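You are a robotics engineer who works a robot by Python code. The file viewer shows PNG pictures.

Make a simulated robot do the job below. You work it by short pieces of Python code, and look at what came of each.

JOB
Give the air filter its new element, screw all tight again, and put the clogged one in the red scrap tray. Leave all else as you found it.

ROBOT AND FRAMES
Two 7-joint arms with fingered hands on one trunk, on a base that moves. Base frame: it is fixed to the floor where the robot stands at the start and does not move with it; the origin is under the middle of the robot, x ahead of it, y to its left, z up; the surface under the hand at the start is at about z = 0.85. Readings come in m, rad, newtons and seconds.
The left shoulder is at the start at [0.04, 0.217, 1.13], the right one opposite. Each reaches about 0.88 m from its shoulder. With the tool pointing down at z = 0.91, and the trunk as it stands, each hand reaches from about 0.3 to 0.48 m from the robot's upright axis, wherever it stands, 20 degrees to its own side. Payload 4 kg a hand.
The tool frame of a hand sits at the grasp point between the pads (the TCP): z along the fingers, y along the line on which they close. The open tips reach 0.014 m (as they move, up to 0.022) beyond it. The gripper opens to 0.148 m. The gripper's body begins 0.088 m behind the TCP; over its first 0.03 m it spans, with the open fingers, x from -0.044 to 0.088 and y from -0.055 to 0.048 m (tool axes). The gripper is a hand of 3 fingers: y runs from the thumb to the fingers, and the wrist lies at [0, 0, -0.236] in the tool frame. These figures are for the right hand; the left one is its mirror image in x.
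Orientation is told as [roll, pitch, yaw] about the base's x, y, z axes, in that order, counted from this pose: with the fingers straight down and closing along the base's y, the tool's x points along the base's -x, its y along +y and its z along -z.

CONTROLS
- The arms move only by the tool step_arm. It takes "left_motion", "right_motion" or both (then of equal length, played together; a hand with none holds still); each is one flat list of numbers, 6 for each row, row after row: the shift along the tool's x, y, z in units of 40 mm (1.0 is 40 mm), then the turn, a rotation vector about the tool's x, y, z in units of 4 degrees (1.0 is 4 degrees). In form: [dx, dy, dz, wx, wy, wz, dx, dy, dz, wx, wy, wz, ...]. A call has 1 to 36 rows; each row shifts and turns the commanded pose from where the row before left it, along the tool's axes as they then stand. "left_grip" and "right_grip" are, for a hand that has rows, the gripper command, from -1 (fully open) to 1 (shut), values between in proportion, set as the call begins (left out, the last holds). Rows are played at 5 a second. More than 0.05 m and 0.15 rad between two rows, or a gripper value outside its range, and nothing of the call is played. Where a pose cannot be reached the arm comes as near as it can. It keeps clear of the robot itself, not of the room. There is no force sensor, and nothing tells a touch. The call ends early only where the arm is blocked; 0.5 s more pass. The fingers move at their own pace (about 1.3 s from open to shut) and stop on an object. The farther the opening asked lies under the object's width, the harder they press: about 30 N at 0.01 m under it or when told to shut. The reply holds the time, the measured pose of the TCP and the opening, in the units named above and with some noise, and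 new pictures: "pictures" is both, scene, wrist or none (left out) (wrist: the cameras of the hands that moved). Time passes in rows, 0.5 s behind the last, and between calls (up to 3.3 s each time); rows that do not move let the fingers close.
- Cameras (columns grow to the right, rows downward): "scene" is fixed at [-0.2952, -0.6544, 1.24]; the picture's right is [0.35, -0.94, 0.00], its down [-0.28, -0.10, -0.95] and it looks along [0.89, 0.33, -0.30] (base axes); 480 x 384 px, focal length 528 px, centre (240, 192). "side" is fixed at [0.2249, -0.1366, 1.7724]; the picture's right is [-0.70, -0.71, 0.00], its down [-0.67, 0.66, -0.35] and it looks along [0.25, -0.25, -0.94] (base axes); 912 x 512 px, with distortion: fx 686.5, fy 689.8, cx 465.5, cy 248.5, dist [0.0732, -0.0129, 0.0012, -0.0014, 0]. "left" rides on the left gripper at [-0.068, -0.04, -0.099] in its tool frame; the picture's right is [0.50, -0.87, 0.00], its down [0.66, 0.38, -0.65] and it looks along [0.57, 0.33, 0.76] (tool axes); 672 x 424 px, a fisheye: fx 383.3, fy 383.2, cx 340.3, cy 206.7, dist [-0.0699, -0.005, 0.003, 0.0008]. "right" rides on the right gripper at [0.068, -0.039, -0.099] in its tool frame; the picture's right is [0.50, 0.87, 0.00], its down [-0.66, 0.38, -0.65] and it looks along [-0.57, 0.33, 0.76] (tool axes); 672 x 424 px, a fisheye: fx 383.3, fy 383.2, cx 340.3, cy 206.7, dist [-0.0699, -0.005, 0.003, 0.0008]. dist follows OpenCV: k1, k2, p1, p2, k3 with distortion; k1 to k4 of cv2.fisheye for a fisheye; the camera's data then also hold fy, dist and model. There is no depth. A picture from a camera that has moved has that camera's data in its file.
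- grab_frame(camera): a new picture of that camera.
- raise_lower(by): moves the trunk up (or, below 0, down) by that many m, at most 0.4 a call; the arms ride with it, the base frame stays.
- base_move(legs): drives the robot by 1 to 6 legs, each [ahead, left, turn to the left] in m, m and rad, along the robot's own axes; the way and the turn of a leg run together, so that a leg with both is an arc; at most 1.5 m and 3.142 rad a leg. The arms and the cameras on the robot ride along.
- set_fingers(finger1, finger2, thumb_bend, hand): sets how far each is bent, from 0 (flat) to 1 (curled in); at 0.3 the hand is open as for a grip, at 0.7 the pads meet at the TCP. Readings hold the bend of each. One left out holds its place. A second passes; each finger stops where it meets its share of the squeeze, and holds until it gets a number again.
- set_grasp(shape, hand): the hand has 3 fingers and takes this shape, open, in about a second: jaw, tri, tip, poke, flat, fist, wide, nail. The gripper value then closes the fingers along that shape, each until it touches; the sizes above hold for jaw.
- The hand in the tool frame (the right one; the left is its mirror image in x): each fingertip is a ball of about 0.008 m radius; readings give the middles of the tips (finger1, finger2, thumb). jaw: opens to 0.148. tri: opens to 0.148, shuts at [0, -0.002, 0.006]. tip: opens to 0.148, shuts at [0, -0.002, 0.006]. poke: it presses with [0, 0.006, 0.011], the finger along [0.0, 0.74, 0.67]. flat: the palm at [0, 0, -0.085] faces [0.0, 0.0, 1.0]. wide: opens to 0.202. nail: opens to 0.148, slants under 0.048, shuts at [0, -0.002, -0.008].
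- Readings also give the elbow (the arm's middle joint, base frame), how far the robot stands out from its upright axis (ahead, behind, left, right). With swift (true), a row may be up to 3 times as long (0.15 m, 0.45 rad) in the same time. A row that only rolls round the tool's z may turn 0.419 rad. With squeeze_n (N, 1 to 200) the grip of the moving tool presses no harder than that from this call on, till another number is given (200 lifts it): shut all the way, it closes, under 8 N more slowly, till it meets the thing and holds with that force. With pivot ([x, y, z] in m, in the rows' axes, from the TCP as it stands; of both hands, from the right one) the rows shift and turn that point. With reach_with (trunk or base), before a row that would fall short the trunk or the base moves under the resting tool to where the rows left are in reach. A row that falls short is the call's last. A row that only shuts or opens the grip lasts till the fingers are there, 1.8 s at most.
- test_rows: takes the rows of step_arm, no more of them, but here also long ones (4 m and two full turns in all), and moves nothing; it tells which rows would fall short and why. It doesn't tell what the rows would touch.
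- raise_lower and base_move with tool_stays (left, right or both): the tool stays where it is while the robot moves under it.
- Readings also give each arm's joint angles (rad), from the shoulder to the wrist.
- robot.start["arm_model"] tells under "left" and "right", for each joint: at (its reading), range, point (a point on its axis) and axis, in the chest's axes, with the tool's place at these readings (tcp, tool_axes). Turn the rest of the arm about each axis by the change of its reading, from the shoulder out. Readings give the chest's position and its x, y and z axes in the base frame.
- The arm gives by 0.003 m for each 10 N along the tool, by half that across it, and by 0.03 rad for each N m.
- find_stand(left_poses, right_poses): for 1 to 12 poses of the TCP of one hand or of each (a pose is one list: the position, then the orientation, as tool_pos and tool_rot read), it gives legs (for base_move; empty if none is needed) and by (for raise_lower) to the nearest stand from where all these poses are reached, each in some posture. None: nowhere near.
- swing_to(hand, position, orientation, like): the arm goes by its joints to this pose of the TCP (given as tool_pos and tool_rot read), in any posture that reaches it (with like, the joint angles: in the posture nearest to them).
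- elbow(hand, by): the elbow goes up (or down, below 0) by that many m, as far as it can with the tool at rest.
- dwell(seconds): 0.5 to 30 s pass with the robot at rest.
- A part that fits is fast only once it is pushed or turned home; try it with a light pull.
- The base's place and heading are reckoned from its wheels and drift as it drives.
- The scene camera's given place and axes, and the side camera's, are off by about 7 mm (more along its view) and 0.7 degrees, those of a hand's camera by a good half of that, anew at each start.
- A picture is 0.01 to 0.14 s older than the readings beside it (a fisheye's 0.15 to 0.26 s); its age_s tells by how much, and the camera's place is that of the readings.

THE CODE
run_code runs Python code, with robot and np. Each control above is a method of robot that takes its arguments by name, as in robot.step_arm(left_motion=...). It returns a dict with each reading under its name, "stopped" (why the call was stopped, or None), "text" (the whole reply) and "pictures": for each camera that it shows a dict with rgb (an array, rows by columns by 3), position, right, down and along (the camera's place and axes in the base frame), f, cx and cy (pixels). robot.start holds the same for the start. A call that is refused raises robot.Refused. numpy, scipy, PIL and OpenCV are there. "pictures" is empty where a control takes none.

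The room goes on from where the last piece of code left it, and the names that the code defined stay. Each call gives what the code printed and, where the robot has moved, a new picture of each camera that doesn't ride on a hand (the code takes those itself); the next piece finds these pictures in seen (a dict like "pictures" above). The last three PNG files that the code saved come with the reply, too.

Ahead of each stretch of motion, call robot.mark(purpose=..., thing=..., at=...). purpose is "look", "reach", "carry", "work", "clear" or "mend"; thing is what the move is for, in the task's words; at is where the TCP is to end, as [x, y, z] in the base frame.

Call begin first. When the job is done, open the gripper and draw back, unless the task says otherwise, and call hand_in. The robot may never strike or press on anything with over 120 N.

Request:
begin()

```text
The code runs in /workdir/runs/start0.
t: 0.0
left_tool_pos: [0.4958, -0.0657, 1.0836]
left_tool_rot: [0.0, 0.003, 0.002]
left_grip_width: 0.1481
left_shape: jaw
left_bend: [0.3, 0.3, 0.3]
left_fingertips: [[-0.0711, 0.0406, 0.0062], [0.0711, 0.0405, 0.0063], [-0.0002, -0.0825, 0.0064]]
left_joint angles: [1.984, 0.0, -1.59, 1.216, -1.887, 2.089, -1.044]
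left_elbow: [0.3743, 0.1874, 1.277]
right_tool_pos: [0.3411, -0.431, 1.1312]
right_tool_rot: [0.001, -0.001, -0.002]
right_grip_width: 0.1482
right_shape: jaw
right_bend: [0.3, 0.3, 0.3]
right_fingertips: [[0.0698, 0.0407, 0.0063], [-0.0717, 0.0412, 0.0062], [-0.0004, -0.082, 0.0063]]
right_joint angles: [-0.028, 2.138, 0.323, 1.869, -1.616, 2.011, 1.33]
right_elbow: [0.0725, -0.5169, 1.3307]
trunk travel left (down, up): [-0.3, 0.206]
robot x, y, heading: [0.0032, 0.0014, -0.004]
stands out: [0.59, 0.276, 0.276, 0.602]
chest position: [0.0034, -0.0025, 1.1283]
chest axes: [[1.0, 0.0, -0.0038], [0.0, 1.0, 0.0022], [0.0038, -0.0022, 1.0]]
at 0 s; pictures: scene, side
```

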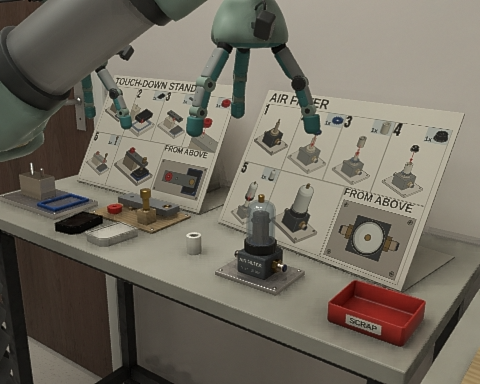

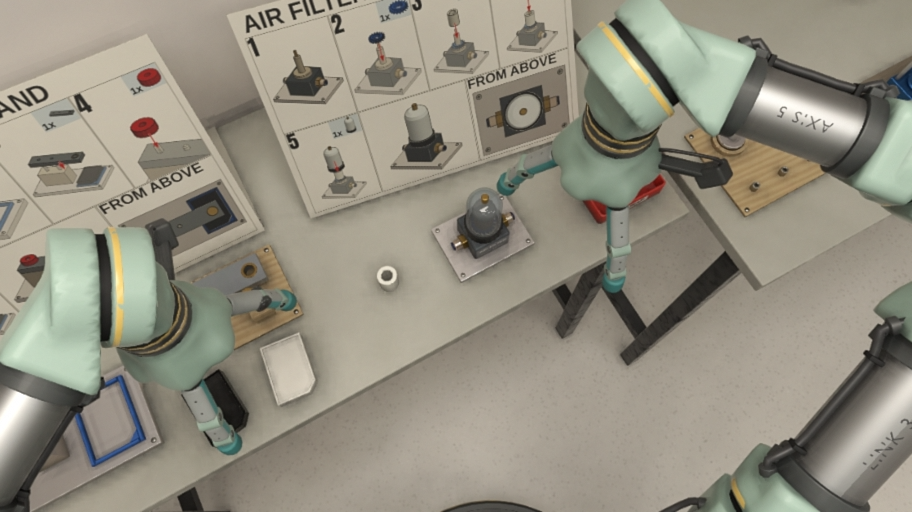

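```python
import numpy as np, cv2
from PIL import Image
print(robot.start.keys())
for k,v in robot.start['pictures'].items():
    print(k,{a:(b if a!='rgb' else b.shape) for a,b in v.items()})
print(robot.start['arm_model'])
def save(name,rgb,box=None,s=1):
    im=Image.fromarray(np.asarray(rgb).astype(np.uint8))
    if box: im=im.crop(box)
    if s!=1: im=im.resize((int(im.width*s),int(im.height*s)),Image.LANCZOS)
    im.save(name)
P0=robot.start['pictures']
save('a.png',P0['scene']['rgb'],(170,80,470,350),4)
save('b.png',P0['side']['rgb'],(220,0,620,310),3)
r=robot.grab_frame(camera='right'); print(r['text']); R0=r['pictures']['right']
l=robot.grab_frame(camera='left'); L0=l['pictures']['left']
save('c.png',np.vstack([R0['rgb'],L0['rgb']]),None,1.5)
```

```text
dict_keys(['stopped', 'text', 't', 'left_tool_pos', 'left_tool_rot', 'left_grip_width', 'left_shape', 'left_bend', 'left_fingertips', 'left_joint angles', 'left_elbow', 'right_tool_pos', 'right_tool_rot', 'right_grip_width', 'right_shape', 'right_bend', 'right_fingertips', 'right_joint angles', 'right_elbow', 'trunk travel left (down, up)', 'robot x, y, heading', 'stands out', 'chest position', 'chest axes', 'pictures', 'arm_model'])
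scene {'position': array([-0.2952, -0.6544,  1.24  ]), 'right': array([ 0.3493, -0.937 ,  0.    ]), 'down': array([-0.2803, -0.1045, -0.9542]), 'along': array([ 0.8941,  0.3333, -0.2991]), 'f': 527.5, 'cx': 240.0, 'cy': 192.0, 'age_s': 0.046, 'rgb': (384, 480, 3)}
right {'position': array([ 0.274 , -0.469 ,  1.2308]), 'right': array([-0.4983,  0.867 ,  0.0014]), 'down': array([0.6565, 0.3763, 0.6537]), 'along': array([ 0.5662,  0.3266, -0.7568]), 'f': 383.3, 'cx': 340.3, 'cy': 206.7, 'fy': 383.2, 'dist': array([-0.0699, -0.005 ,  0.003 ,  0.0008]), 'model': 'fisheye', 'age_s': 0.216, 'rgb': (424, 672, 3)}
left {'position': array([ 0.5637, -0.1057,  1.1838]), 'right': array([-4.993e-01, -8.664e-01, -2.000e-04]), 'down': array([-0.6546,  0.3772,  0.6551]), 'along': array([-0.5675,  0.3272, -0.7555]), 'f': 383.3, 'cx': 340.3, 'cy': 206.7, 'fy': 383.2, 'dist': array([-0.0699, -0.005 ,  0.003 ,  0.0008]), 'model': 'fisheye', 'age_s': 0.184, 'rgb': (424, 672, 3)}
side {'position': array([ 0.2249, -0.1366,  1.7724]), 'right': array([-0.7017, -0.7125,  0.    ]), 'down': array([-0.6676,  0.6575, -0.3493]), 'along': array([ 0.2489, -0.2451, -0.937 ]), 'f': 686.5, 'cx': 465.5, 'cy': 248.5, 'fy': 689.8, 'dist': array([ 0.0732, -0.0129,  0.0012, -0.0014,  0.    ]), 'model': 'radial', 'age_s': 0.03, 'rgb': (512, 912, 3)}
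{'left': {'at': [1.98444, 0.00087, -1.59017, 1.21632, -1.88722, 2.08829, -1.04423], 'range': [[-1.15192, 2.96706], [-0.40143, 2.56563], [-2.56563, 2.56563], [0.03491, 2.51327], [-2.86234, 2.86234], [-2.86234, 2.86234], [-3.00197, 3.00197]], 'point': [[0.0358, 0.1489, 0.0006], [0.0358, 0.219, 0.0005], [0.1359, 0.2192, 0.0449], [0.3699, 0.1896, 0.1481], [0.4245, 0.1168, 0.1709], [0.486, -0.0602, 0.1948], [0.4863, -0.0604, 0.1398]], 'axis': [[0.0, -1.0, 0.0022], [-0.4053, 0.002, 0.9142], [-0.9142, -0.0017, -0.4053], [0.4053, 0.0173, -0.914], [-0.3254, 0.9371, -0.1265], [0.4311, 0.751, 0.5001], [-0.0065, 0.0038, 1.0]], 'slides': [False, False, False, False, False, False, False], 'tcp': [0.4875, -0.0611, -0.0409], 'tool_axes': [[-1.0, -0.001, -0.0065], [-0.001, 1.0, -0.0038], [0.0065, -0.0038, -1.0]]}, 'right': {'at': [-0.02862, 2.13768, 0.32341, 1.86995, -1.61565, 2.01097, 1.33012], 'range': [[-1.15192, 2.96706], [-0.40143, 2.56563], [-2.56563, 2.56563], [0.03491, 2.51327], [-2.86234, 2.86234], [-2.86234, 2.86234], [-3.00197, 3.00197]], 'point': [[0.0358, -0.144, 0.0013], [0.0358, -0.2141, 0.0014], [0.0372, -0.3064, 0.0604], [0.0693, -0.5166, 0.2055], [0.1589, -0.5027, 0.2297], [0.3305, -0.425, 0.2438], [0.3309, -0.4251, 0.1888]], 'axis': [[0.0, -1.0, 0.0022], [-0.9997, 0.0001, 0.0249], [0.0134, -0.8424, 0.5386], [-0.2977, 0.5109, 0.8064], [0.9083, 0.4117, 0.0745], [0.2115, 0.8389, -0.5015], [0.0072, -0.0033, -1.0]], 'slides': [False, False, False, False, False, False, False], 'tcp': [0.3322, -0.4257, 0.0081], 'tool_axes': [[-1.0, 0.0018, -0.0072], [0.0018, 1.0, -0.0033], [0.0072, -0.0033, -1.0]]}}
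taken
at 0 s; pictures: a.png, b.png, c.png
```

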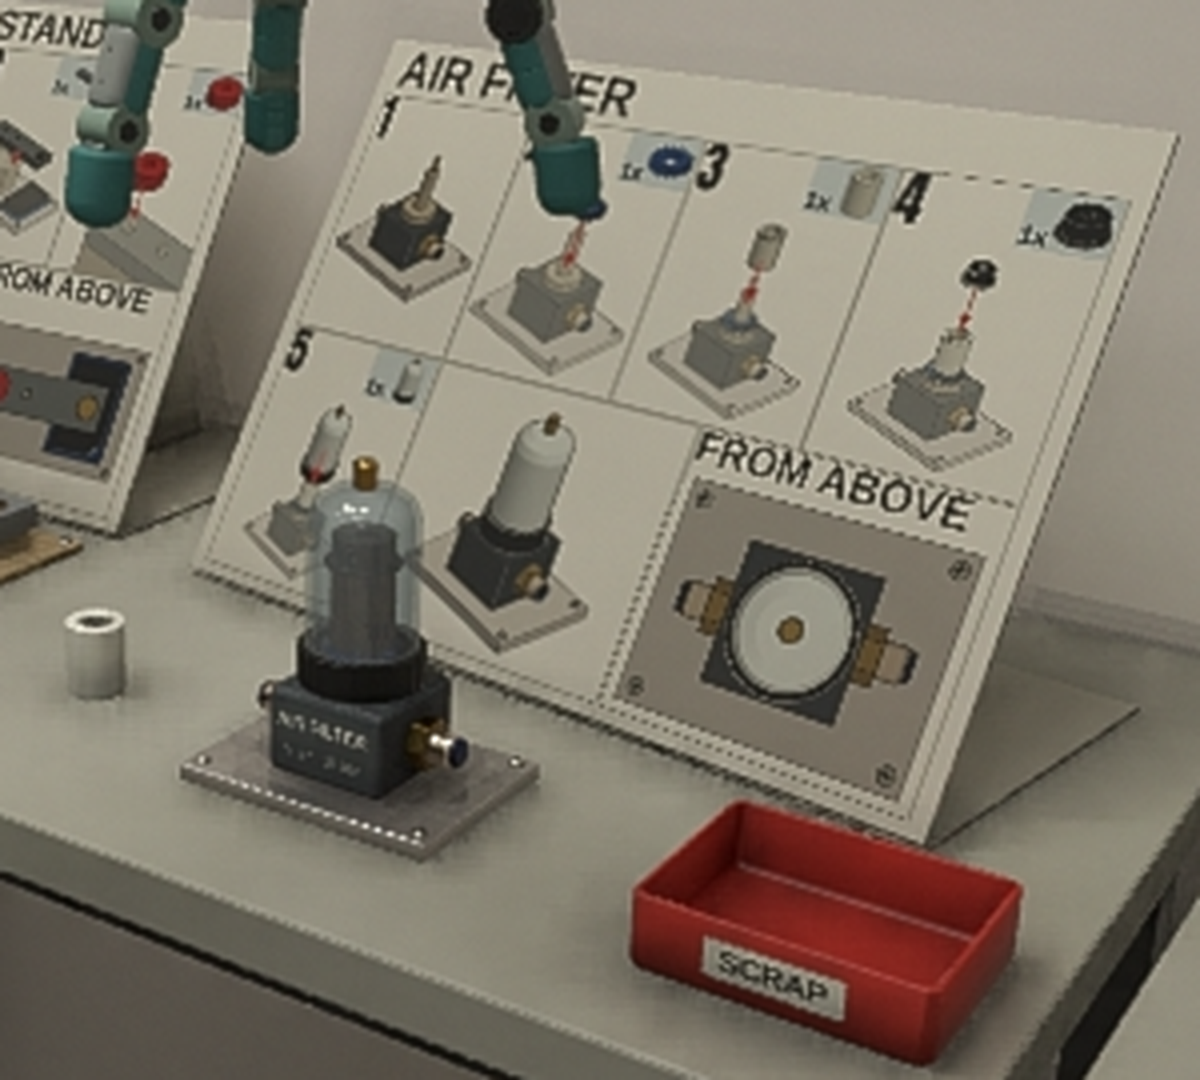

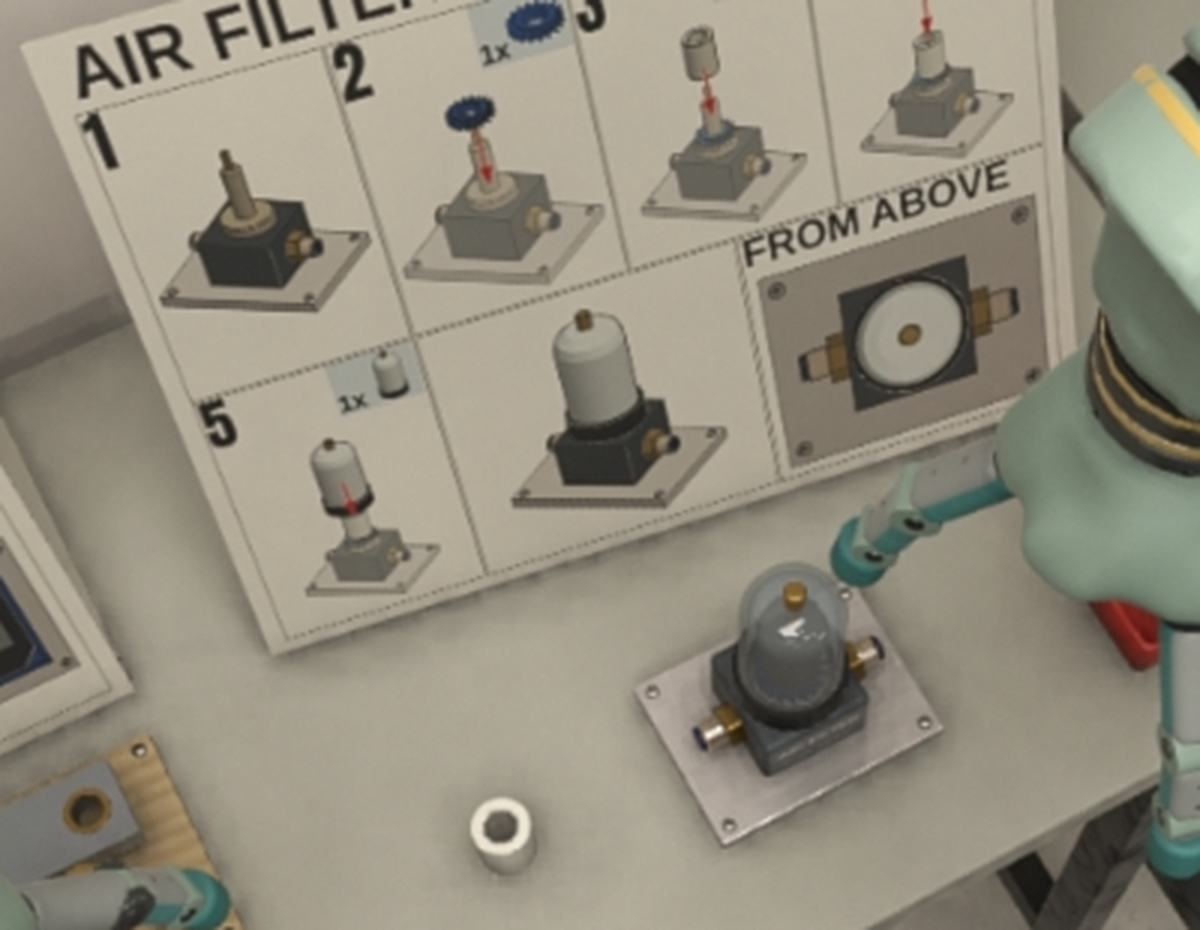

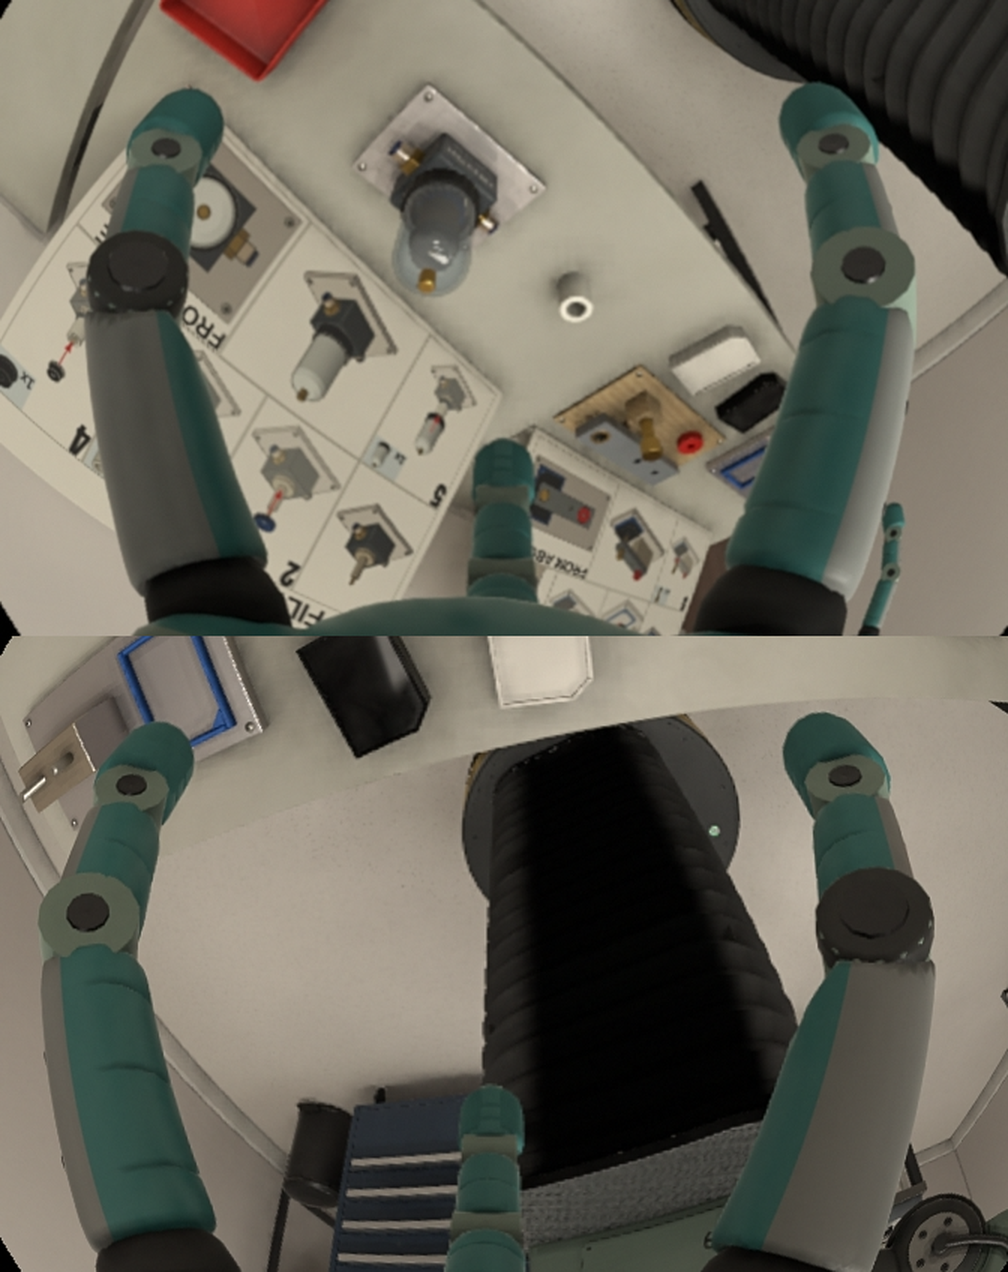

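```python
from scipy.spatial.transform import Rotation as Rot
from scipy.optimize import least_squares
def camR(c): return np.stack([c['right'],c['down'],c['along']],1).astype(float)
def Kof(c): return np.array([[c['f'],0,c['cx']],[0,c.get('fy',c['f']),c['cy']],[0,0,1.]])
def proj(c,P):
    P=np.atleast_2d(np.asarray(P,float)); q=(P-c['position'])@camR(c)
    m=c.get('model')
    if m=='fisheye':
        r=np.hypot(q[:,0],q[:,1]); th=np.arctan2(r,q[:,2]); k=c['dist']
        td=th*(1+k[0]*th**2+k[1]*th**4+k[2]*th**6+k[3]*th**8)
        s=td/np.maximum(r,1e-12); x=q[:,0]*s; y=q[:,1]*s
    else:
        x=q[:,0]/q[:,2]; y=q[:,1]/q[:,2]
        if m=='radial':
            k1,k2,p1,p2,k3=c['dist']; r2=x*x+y*y; d=1+k1*r2+k2*r2**2+k3*r2**3
            x,y=x*d+2*p1*x*y+p2*(r2+2*x*x), y*d+p1*(r2+2*y*y)+2*p2*x*y
    return np.stack([c['f']*x+c['cx'],c.get('fy',c['f'])*y+c['cy']],1)
def ray(c,uv):
    uv=np.asarray(uv,float).reshape(-1,1,2); m=c.get('model')
    if m=='fisheye':
        x=(uv[:,0,0]-c['cx'])/c['f']; y=(uv[:,0,1]-c['cy'])/c['fy']; td=np.hypot(x,y); th=td.copy(); k=c['dist']
        for i in range(30): th=td/(1+k[0]*th**2+k[1]*th**4+k[2]*th**6+k[3]*th**8)
        s=np.sin(th)/np.maximum(td,1e-12); d=np.stack([x*s,y*s,np.cos(th)],1)
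    else:
        xy=cv2.undistortPoints(uv,Kof(c),np.asarray(c['dist']) if m=='radial' else None).reshape(-1,2)
        d=np.c_[xy,np.ones(len(xy))]
    d=d@camR(c).T; return d/np.linalg.norm(d,axis=1,keepdims=True)
def atz(c,uv,z):
    d=ray(c,uv); return c['position']+d*((z-c['position'][2])/d[:,2:3])
def tri(obs):
    A=np.zeros((3,3));b=np.zeros(3)
    for c,uv in obs:
        d=ray(c,uv)[0]; M=np.eye(3)-np.outer(d,d); A+=M; b+=M@c['position']
    p=np.linalg.solve(A,b); return p,[np.round(proj(c,p)[0]-uv,1) for c,uv in obs]
def grab(cam,n=6):
    cs=[robot.grab_frame(camera=cam)['pictures'][cam] for i in range(n)]
    c=dict(cs[-1]); c['rgb']=np.mean([x['rgb'].astype(float) for x in cs],0)
    for k in('position','right','down','along'): c[k]=np.mean([x[k] for x in cs],0)
    return c
from PIL import ImageDraw
def zoom(name,c,box,s,pts=None,gain=1.0,gamma=1.0,grid=10,ret=False):
    a=np.clip(255*(np.clip(np.asarray(c['rgb'],float)*gain,0,255)/255)**gamma,0,255).astype(np.uint8)
    im=Image.fromarray(a).crop(box); im=im.resize((int(im.width*s),int(im.height*s)),Image.BICUBIC)
    d=ImageDraw.Draw(im)
    if grid:
        for u in range((box[0]//grid+1)*grid,box[2],grid):
            X=(u-box[0]+.5)*s; d.line([X,0,X,7],fill=(255,255,0)); d.text((X+2,6),str(u),fill=(255,255,0))
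        for v in range((box[1]//grid+1)*grid,box[3],grid):
            Y=(v-box[1]+.5)*s; d.line([0,Y,7,Y],fill=(255,255,0)); d.text((9,Y-5),str(v),fill=(255,255,0))
    if pts is not None:
        for u,v in pts:
            X=(u-box[0]+.5)*s;Y=(v-box[1]+.5)*s; d.ellipse([X-1,Y-1,X+1,Y+1],fill=(255,0,0))
    if ret: return im
    im.save(name)
SC=grab('scene',10); SD=grab('side',10); RC=grab('right',10)
zoom('a.png',SC,(180,185,320,300),9,gamma=.8)
zoom('b.png',SD,(365,170,545,300),7,gamma=.8)
zoom('c.png',RC,(220,45,410,230),6,gamma=.8)
```

```text
at 0 s; pictures: a.png, b.png, c.png
```

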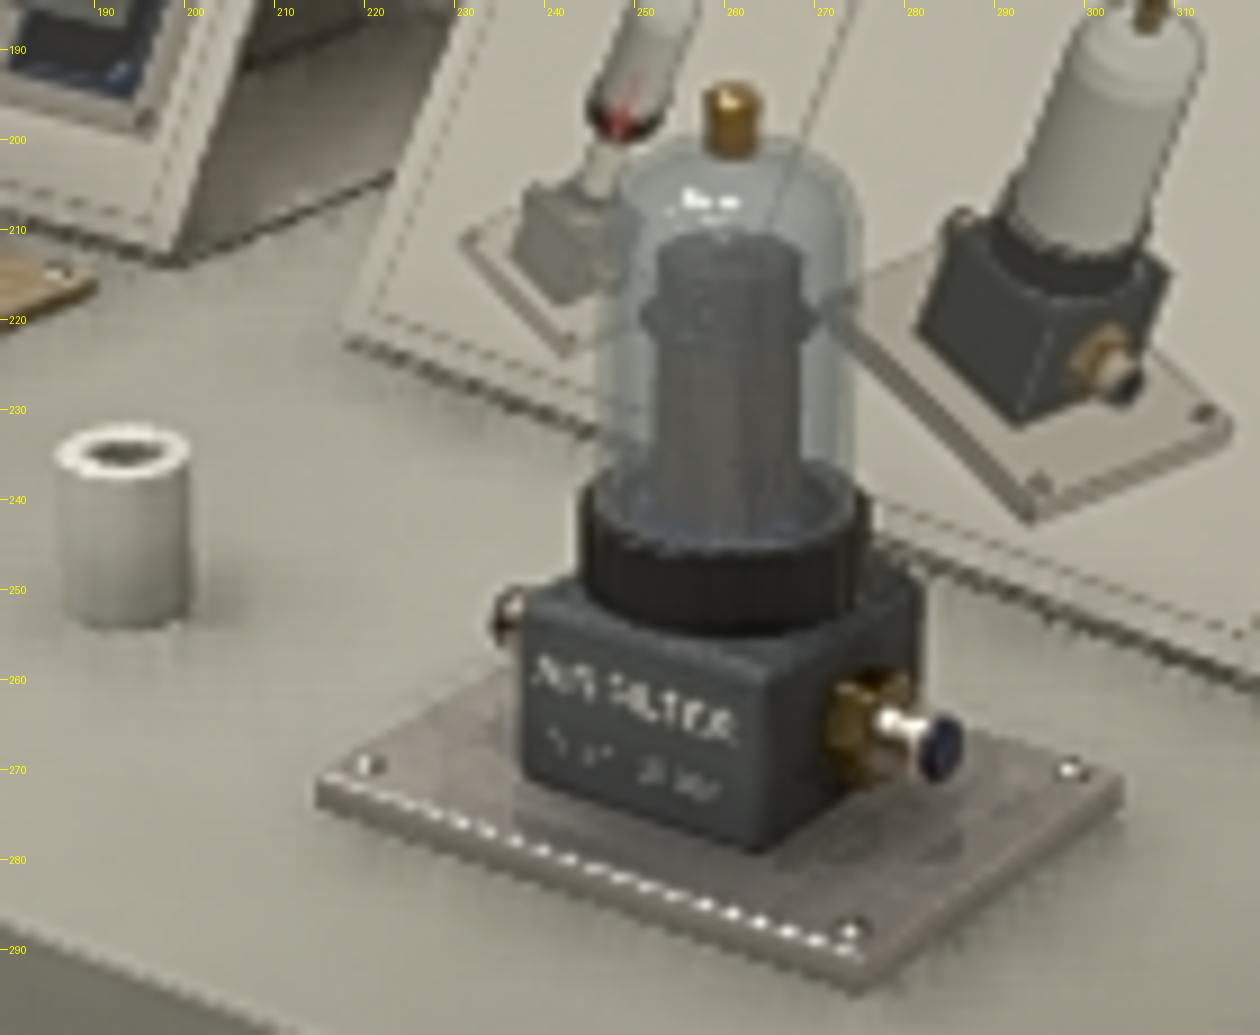

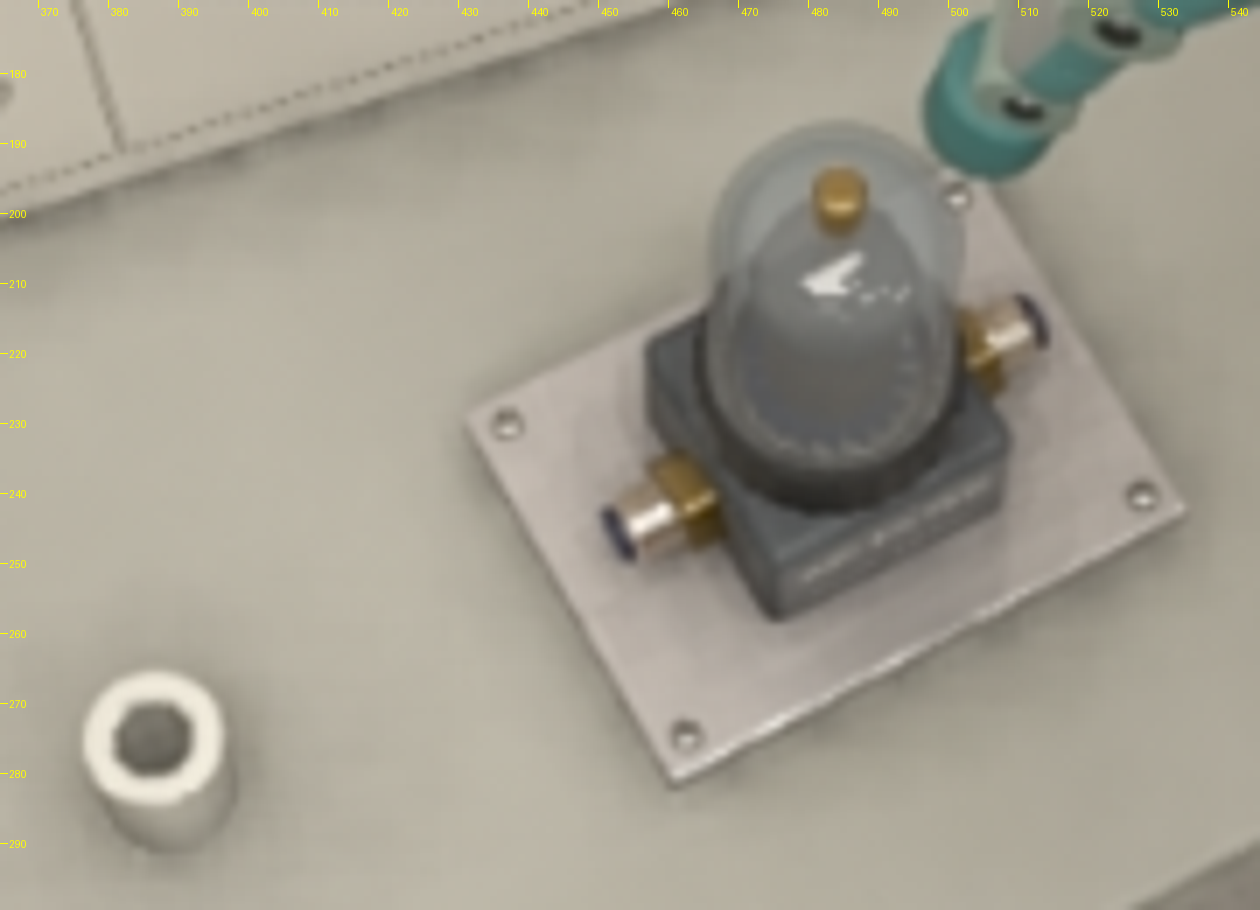

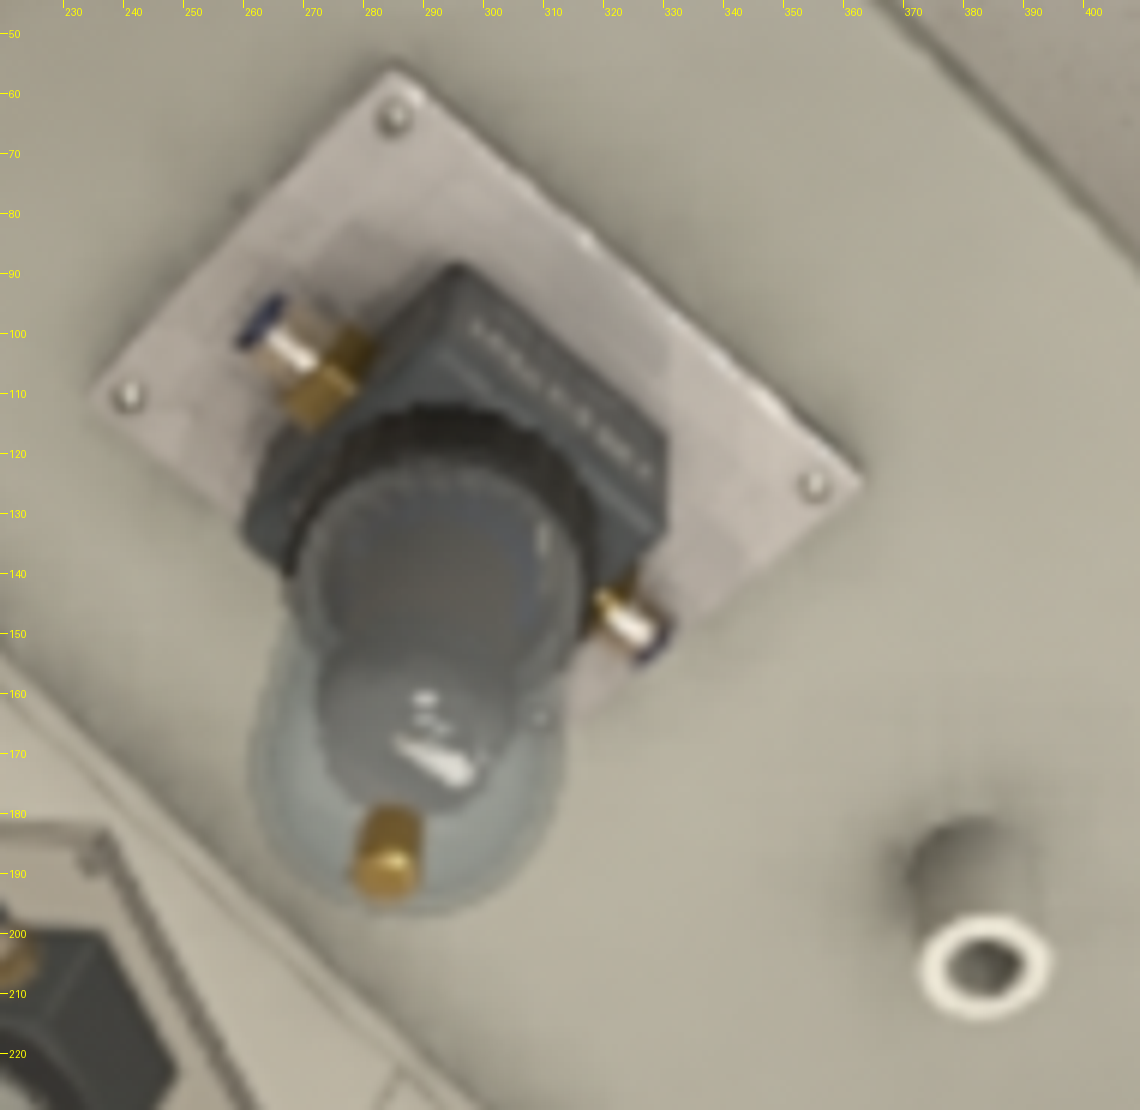

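```python
obs0={'brass':dict(sc=(260.8,195.2),sd=(484.5,197.2),rc=(284.0,189.8)),
'new':dict(sc=(193.2,234.7),sd=(386.5,274.9),rc=(383.5,205.7)),
'FL':dict(sc=(220.4,269.6),sd=(462.5,274.6),rc=(355.3,125.5)),
'FR':dict(sc=(274.1,288.1),sd=(527.6,240.4),rc=(285.2,64.2)),
'BR':dict(sc=(298.6,270.1),sd=(501.1,197.5),rc=(240.8,110.7)),
'BL':dict(sd=(436.9,230.1),rc=(309.7,164.2))}
cams=dict(sc=SC,sd=SD,rc=RC)
for k,o in obs0.items():
    p,e=tri([(cams[c],uv) for c,uv in o.items()]); print(k,p.round(4),e)
R_0=np.diag([-1.,1,-1])
def Rof(rpy): return Rot.from_euler('xyz',rpy).as_matrix()@R_0
def rpyof(R): return Rot.from_matrix(R@R_0.T).as_euler('xyz')
S=robot.start
tips=[]
for h in('right','left'):
    tips+=list(np.array(S[h+'_tool_pos'])+np.array(S[h+'_fingertips'])@Rof(S[h+'_tool_rot']).T)
tips=np.array(tips);print(tips.round(4))
print(proj(SC,tips).round(1),proj(SD,tips).round(1),proj(RC,tips).round(1))
zoom('a.png',SC,(70,70,340,160),5,pts=proj(SC,tips),gamma=.8)
zoom('b.png',SD,(480,150,660,310),6,pts=proj(SD,tips),gamma=.8)
zoom('c.png',SD,(180,270,330,470),6,pts=proj(SD,tips),gamma=.8)
```

```text
brass [ 0.4662 -0.4088  0.9835] [array([1.7, 0.3]), array([ 0.5, -0.1]), array([3.4, 1.5])]
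new [ 0.5108 -0.267   0.8778] [array([2. , 0.9]), array([ 0.3, -0.1]), array([3. , 1.6])]
FL [ 0.4441 -0.3473  0.8526] [array([1.9, 0.6]), array([ 0.3, -0.2]), array([3. , 1.3])]
FR [ 0.4152 -0.4496  0.8525] [array([ 2.1, -0. ]), array([0.2, 0. ]), array([3.1, 0.7])]
BR [ 0.4881 -0.47    0.8538] [array([ 2. , -0.1]), array([0.4, 0.3]), array([2.7, 0.9])]
BL [ 0.5206 -0.3694  0.8463] [array([-0.1, -0.2]), array([ 0.2, -0.2])]
[[ 0.2714 -0.3902  1.1249]
 [ 0.4129 -0.3899  1.1251]
 [ 0.3413 -0.513   1.1248]
 [ 0.5668 -0.025   1.0772]
 [ 0.4246 -0.0253  1.0775]
 [ 0.4961 -0.1482  1.0772]]
[[198.3 127.8]
 [239.7 110.7]
 [312.8 124.5]
 [ 92.  114.1]
 [ 42.3 126.2]
 [127.1 123.9]] [[615.3 277.5]
 [512.1 184.9]
 [642.1 154.3]
 [150.8 335.7]
 [238.5 438.3]
 [291.2 300.6]] [[550.7  81.8]
 [338.7 311.1]
 [124.   81.4]
 [513.5 394.3]
 [596.  343.5]
 [498.5 363.8]]
at 0 s; pictures: a.png, b.png, c.png
```

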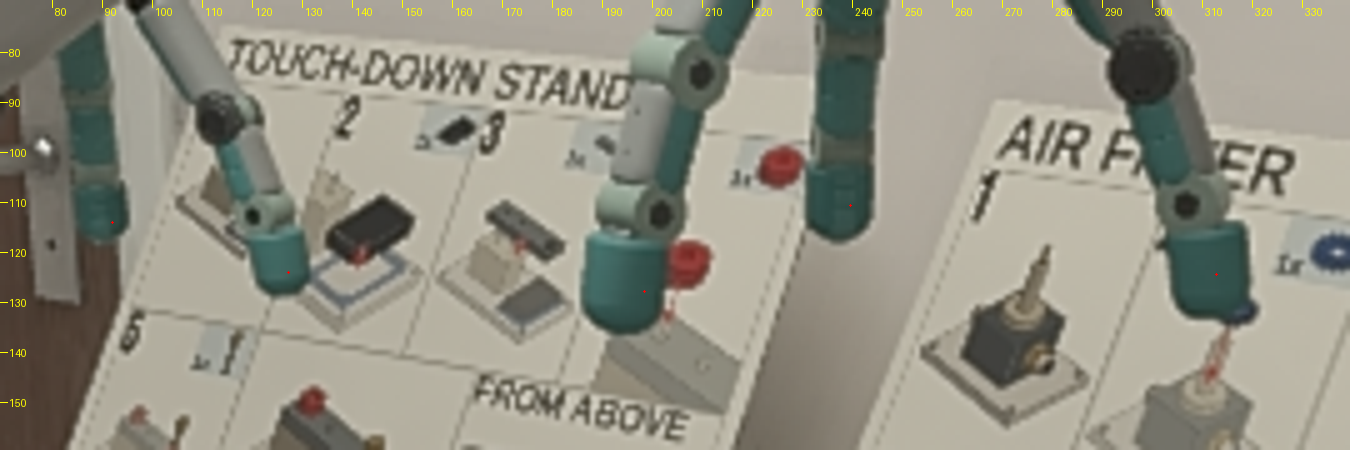

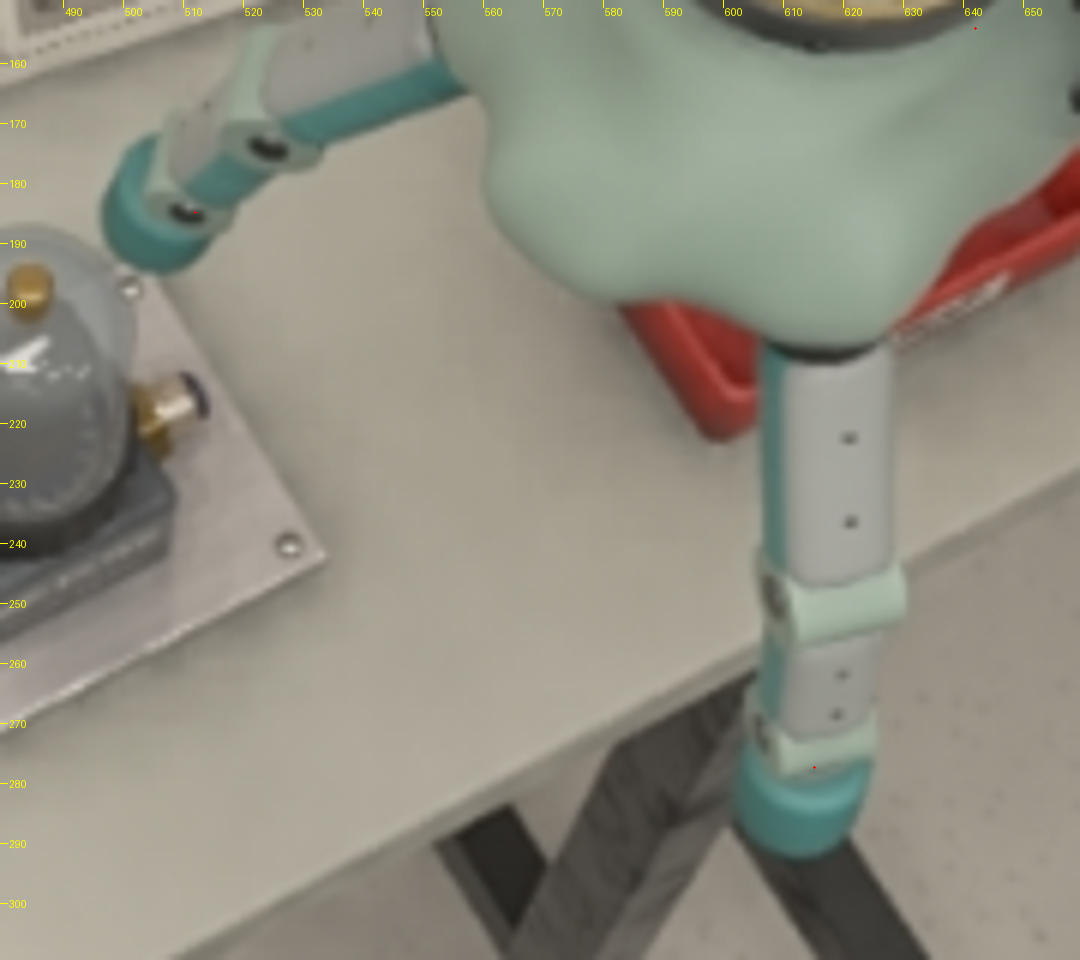

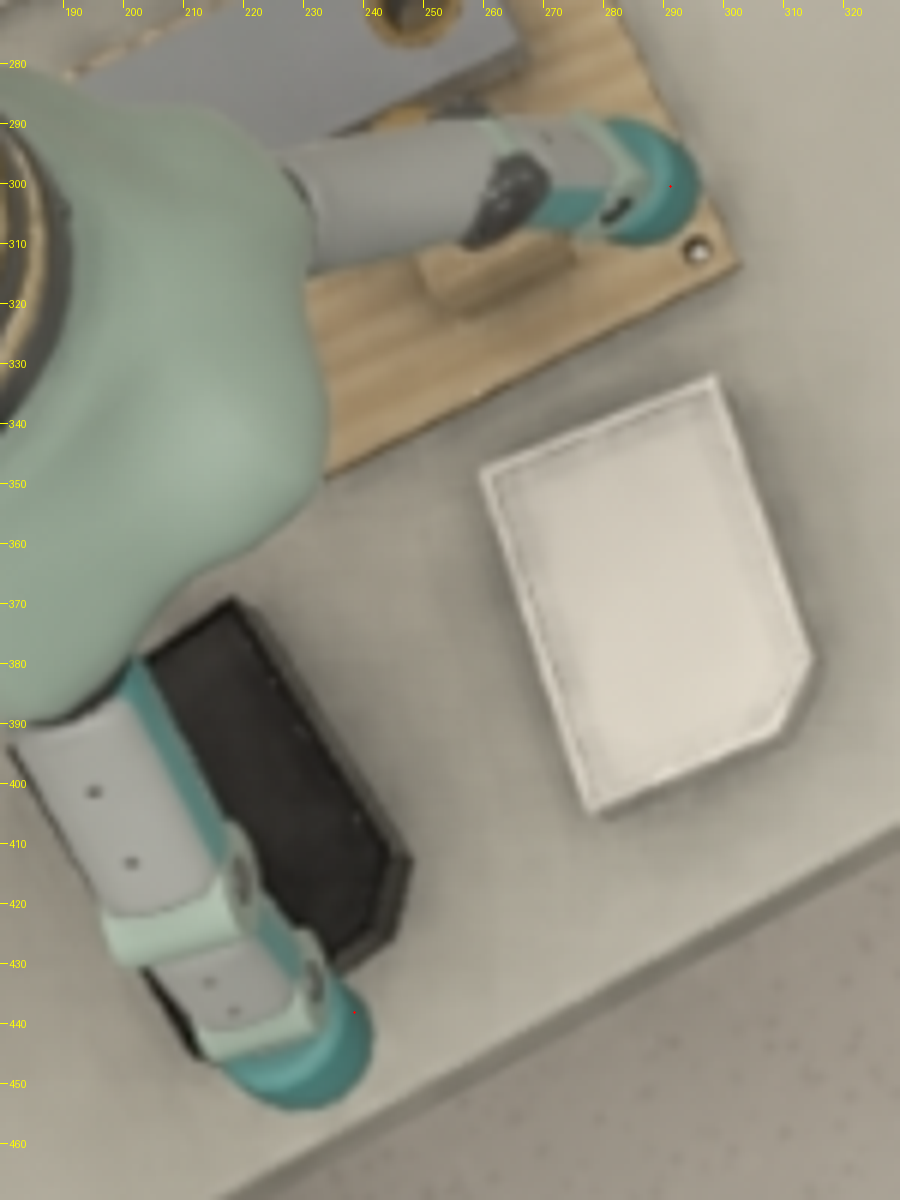

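```python
zoom('a.png',SC,(200,80,480,384),4,gamma=.8,grid=20)
zoom('b.png',SD,(200,0,800,420),2.2,gamma=.8,grid=20)
def rows_between(p0,R0,p1,R1,n):
    out=[];rv=Rot.from_matrix(R0.T@R1).as_rotvec()
    R=R0.copy();dp=(np.array(p1)-np.array(p0))/n
    for i in range(n):
        out+=list(R.T@dp/0.04)+list(np.degrees(rv/n)/4); R=R@Rot.from_rotvec(rv/n).as_matrix()
    return out
p0=np.array(S['right_tool_pos']);R0=Rof(S['right_tool_rot'])
for tgt in [(0.467,-0.409,1.02),(0.467,-0.409,0.93),(0.511,-0.267,0.865),(0.43,-0.62,0.88),(0.46,-0.3,0.86),(0.43,-0.52,0.86)]:
    print(tgt,robot.test_rows(right_motion=rows_between(p0,R0,tgt,R_0,6))['text'])
print(robot.find_stand(right_poses=[[0.467,-0.409,1.06,0,0,0],[0.467,-0.409,0.92,0,0,0],[0.511,-0.267,0.865,0,0,0],[0.43,-0.62,0.88,0,0,0]]))
```

```text
(0.467, -0.409, 1.02) every row is in reach
right fingertips at the last pose, as now bent (base frame): [[0.394, -0.367, 1.016], [0.536, -0.367, 1.016], [0.465, -0.49, 1.016]]
(0.467, -0.409, 0.93) every row is in reach
right fingertips at the last pose, as now bent (base frame): [[0.394, -0.367, 0.926], [0.536, -0.367, 0.926], [0.465, -0.49, 0.926]]
(0.511, -0.267, 0.865) every row is in reach
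right fingertips at the last pose, as now bent (base frame): [[0.438, -0.225, 0.861], [0.58, -0.225, 0.861], [0.509, -0.348, 0.861]]
(0.43, -0.62, 0.88) every row is in reach
right fingertips at the last pose, as now bent (base frame): [[0.357, -0.578, 0.876], [0.499, -0.578, 0.876], [0.428, -0.701, 0.876]]
(0.46, -0.3, 0.86) every row is in reach
right fingertips at the last pose, as now bent (base frame): [[0.387, -0.258, 0.856], [0.529, -0.258, 0.856], [0.458, -0.381, 0.856]]
(0.43, -0.52, 0.86) every row is in reach
right fingertips at the last pose, as now bent (base frame): [[0.357, -0.478, 0.856], [0.499, -0.478, 0.856], [0.428, -0.601, 0.856]]
{'stopped': None, 'text': 'legs: [[0.075, 0.0, 0.0]]\nby: 0.0', 'legs': [[0.075, 0.0, 0.0]], 'by': 0.0, 'pictures': {}}
at 0 s; pictures: scene, side, a.png, b.png
```

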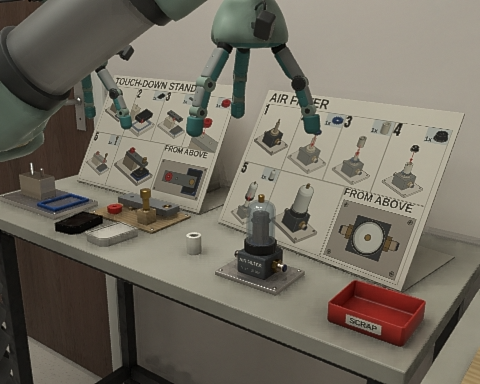

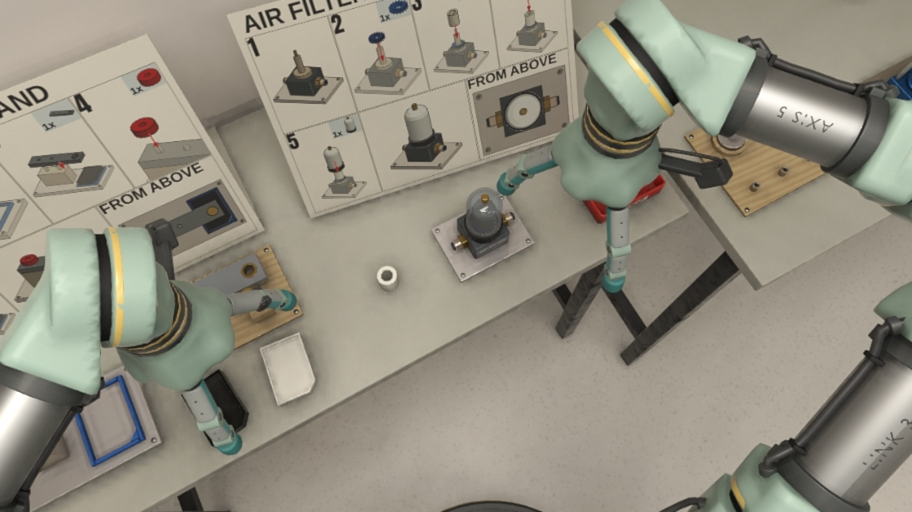

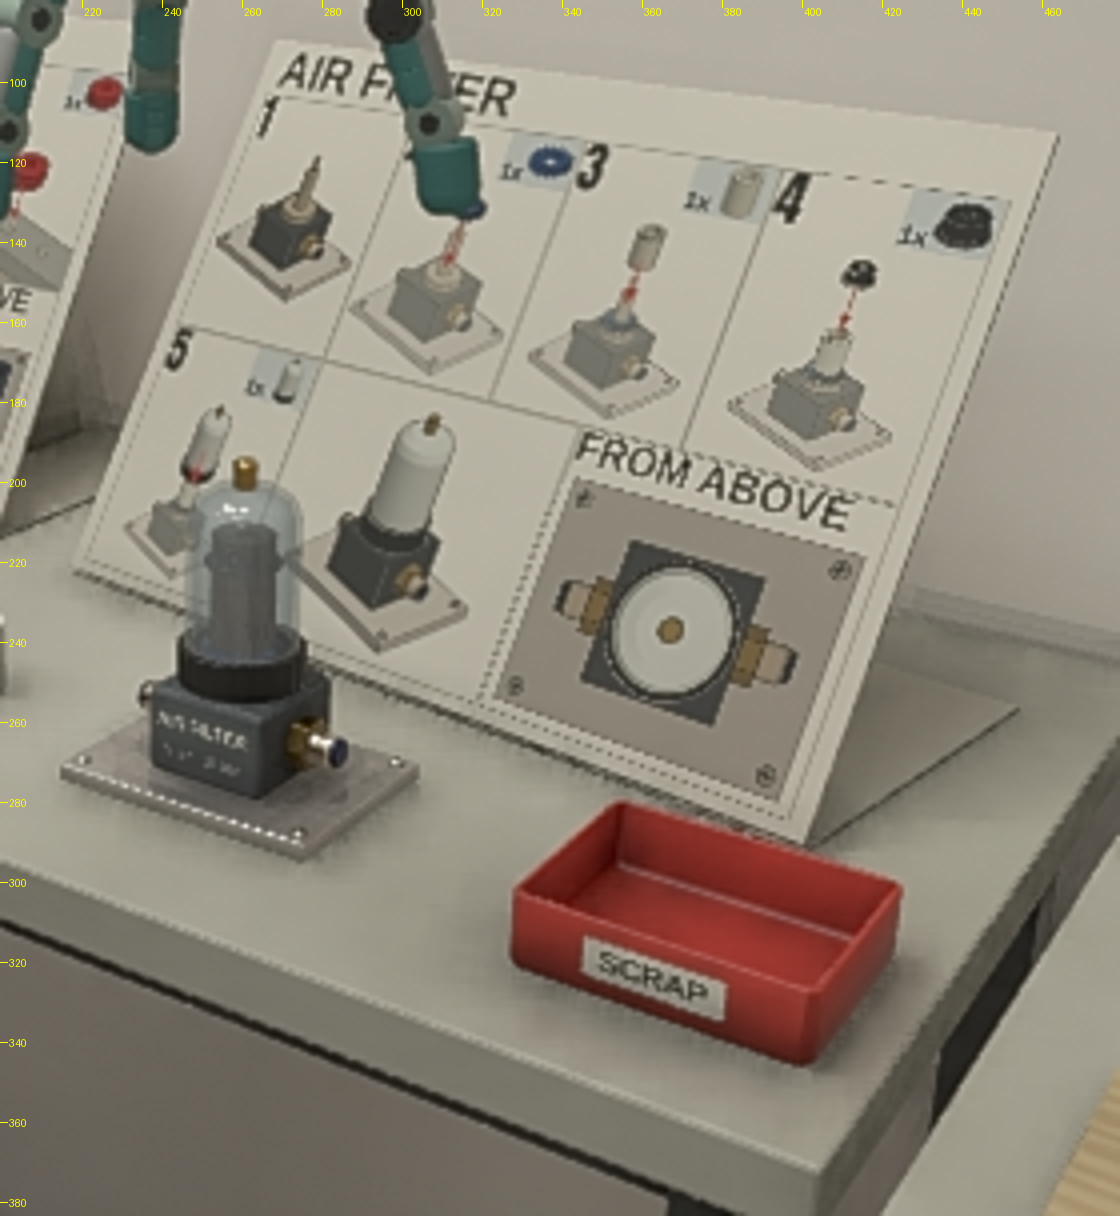

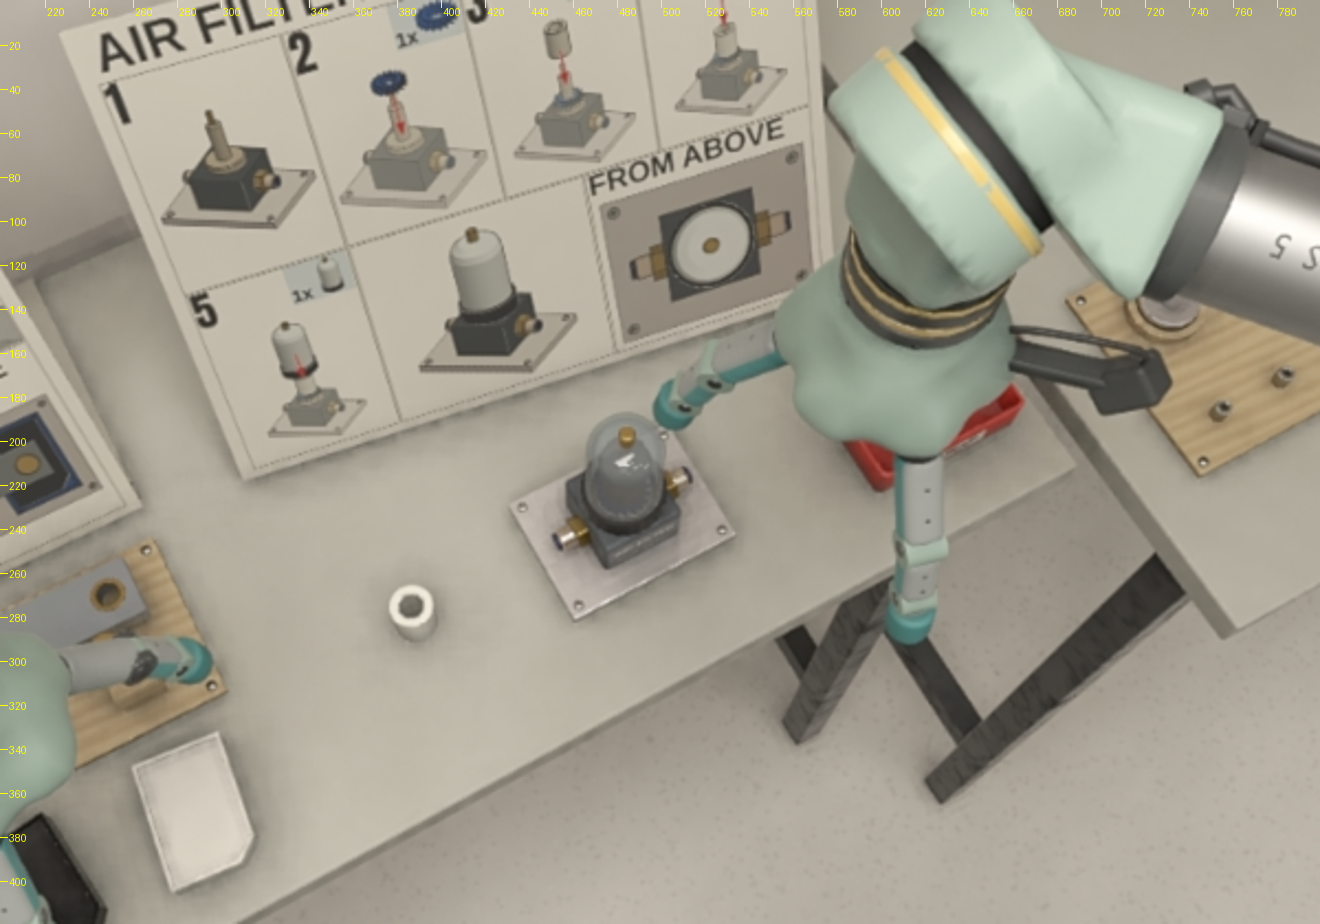

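```python
def adj(c,x):
    d=dict(c); R=Rot.from_rotvec(x[3:6]).as_matrix()@camR(c)
    d['position']=np.array(c['position'])+x[:3]; d['right'],d['down'],d['along']=R[:,0],R[:,1],R[:,2]; return d
obs0['postL']=dict(sc=(217.6,222.2),sd=(311.0,217.2))
obs0['postTL']=dict(sc=(268.3,89.2),sd=(226.6,14.0))
obs0['tabc']=dict(sc=(404,371.5),sd=(688.5,210.5))
tipobs=[('sc',0,(194.2,129.6)),('sc',1,(237.3,112.2)),('sc',2,(311.5,126.7)),('sc',3,(89.7,113.9)),('sc',5,(125.7,123.8)),
 ('sd',0,(612.5,283)),('sd',1,(505.7,185.8)),('sd',4,(230,443)),('sd',5,(286,299.5))]
names=list(obs0); X0=np.concatenate([np.zeros(18)]+[tri([(cams[c],uv) for c,uv in obs0[k].items()])[0] for k in names])
def res(x):
    cc={k:adj(cams[k],x[6*i:6*i+6]) for i,k in enumerate(('sc','sd','rc'))}
    r=[x[0:3]/.005,x[3:6]/.008,x[6:9]/.005,x[9:12]/.008,x[12:15]/.003,x[15:18]/.005]
    P=x[18:].reshape(-1,3)
    for p,k in zip(P,names):
        for c,uv in obs0[k].items(): r.append((proj(cc[c],p)[0]-uv)/(0.4 if k[:4] not in('post','tabc') else 1.))
    for c,i,uv in tipobs: r.append((proj(cc[c],tips[i])[0]-uv)/(1.2 if c=='sc' else 2))
    zs=P[2:6,2]; r.append((zs-zs.mean())/.0003)
    return np.concatenate(r)
sol=least_squares(res,X0); x=sol.x; print(x[:18].reshape(3,6).round(4),sol.cost)
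for p,k in zip(x[18:].reshape(-1,3),names): print(k,p.round(4))
SCc,SDc,RCc=[adj(cams[k],x[6*i:6*i+6]) for i,k in enumerate(('sc','sd','rc'))]
xsc,xsd=x[:6].copy(),x[6:12].copy()
zt=x[18:].reshape(-1,3)[2:6,2].mean()-0.006; print('table',zt)
print('tray bottom',atz(SCc,[(327.5,319.5),(401,345.5),(423,315)],zt).round(3))
for z in(0.875,0.88,0.885): print(z,'tray top',atz(SCc,[(327.5,301),(403,327),(425,300.5),(354,279.5)],z).round(3).tolist())
print('poster bottom',atz(SCc,[(217.6,222.2),(401,290)],zt).round(3))
print('edge',atz(SDc,[(310,417),(500,312),(688,210)],zt).round(3))
print('white tray',atz(SDc,[(298,332),(315,379),(259,348)],zt+.01).round(3),'wood',atz(SDc,[(302,314),(269,246)],zt+.005).round(3))
```

```text
[[ 0.0031 -0.0012  0.003  -0.0073 -0.0005 -0.0003]
 [ 0.0008 -0.0069 -0.0047  0.0003  0.0025  0.0036]
 [-0.0024  0.0003  0.0034  0.0009 -0.0004  0.0018]] 9.940354546775966
brass [ 0.4636 -0.4111  0.9873]
new [ 0.507  -0.271   0.8826]
FL [ 0.4413 -0.3505  0.8574]
FR [ 0.413  -0.452   0.8573]
BR [ 0.4861 -0.4723  0.8574]
BL [ 0.514  -0.3704  0.8573]
postL [ 0.6567 -0.2559  0.8521]
postTL [ 0.7909 -0.3174  1.1144]
tabc [ 0.2841 -0.6549  0.8475]
table 0.8513408166206085
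tray bottom [[ 0.361 -0.546  0.851]
 [ 0.333 -0.647  0.851]
 [ 0.422 -0.671  0.851]]
0.875 tray top [[0.37, -0.543, 0.875], [0.339, -0.647, 0.875], [0.421, -0.671, 0.875], [0.45, -0.567, 0.875]]
0.88 tray top [[0.361, -0.544, 0.88], [0.33, -0.647, 0.88], [0.412, -0.671, 0.88], [0.44, -0.569, 0.88]]
0.885 tray top [[0.352, -0.546, 0.885], [0.322, -0.647, 0.885], [0.402, -0.671, 0.885], [0.43, -0.57, 0.885]]
poster bottom [[ 0.658 -0.255  0.851]
 [ 0.489 -0.636  0.851]]
edge [[ 0.443 -0.076  0.851]
 [ 0.368 -0.351  0.851]
 [ 0.285 -0.653  0.851]]
white tray [[ 0.537 -0.136  0.861]
 [ 0.473 -0.112  0.861]
 [ 0.556 -0.086  0.861]] wood [[ 0.554 -0.156  0.856]
 [ 0.662 -0.186  0.856]]
at 0 s; pictures: none, as the robot has not moved
```

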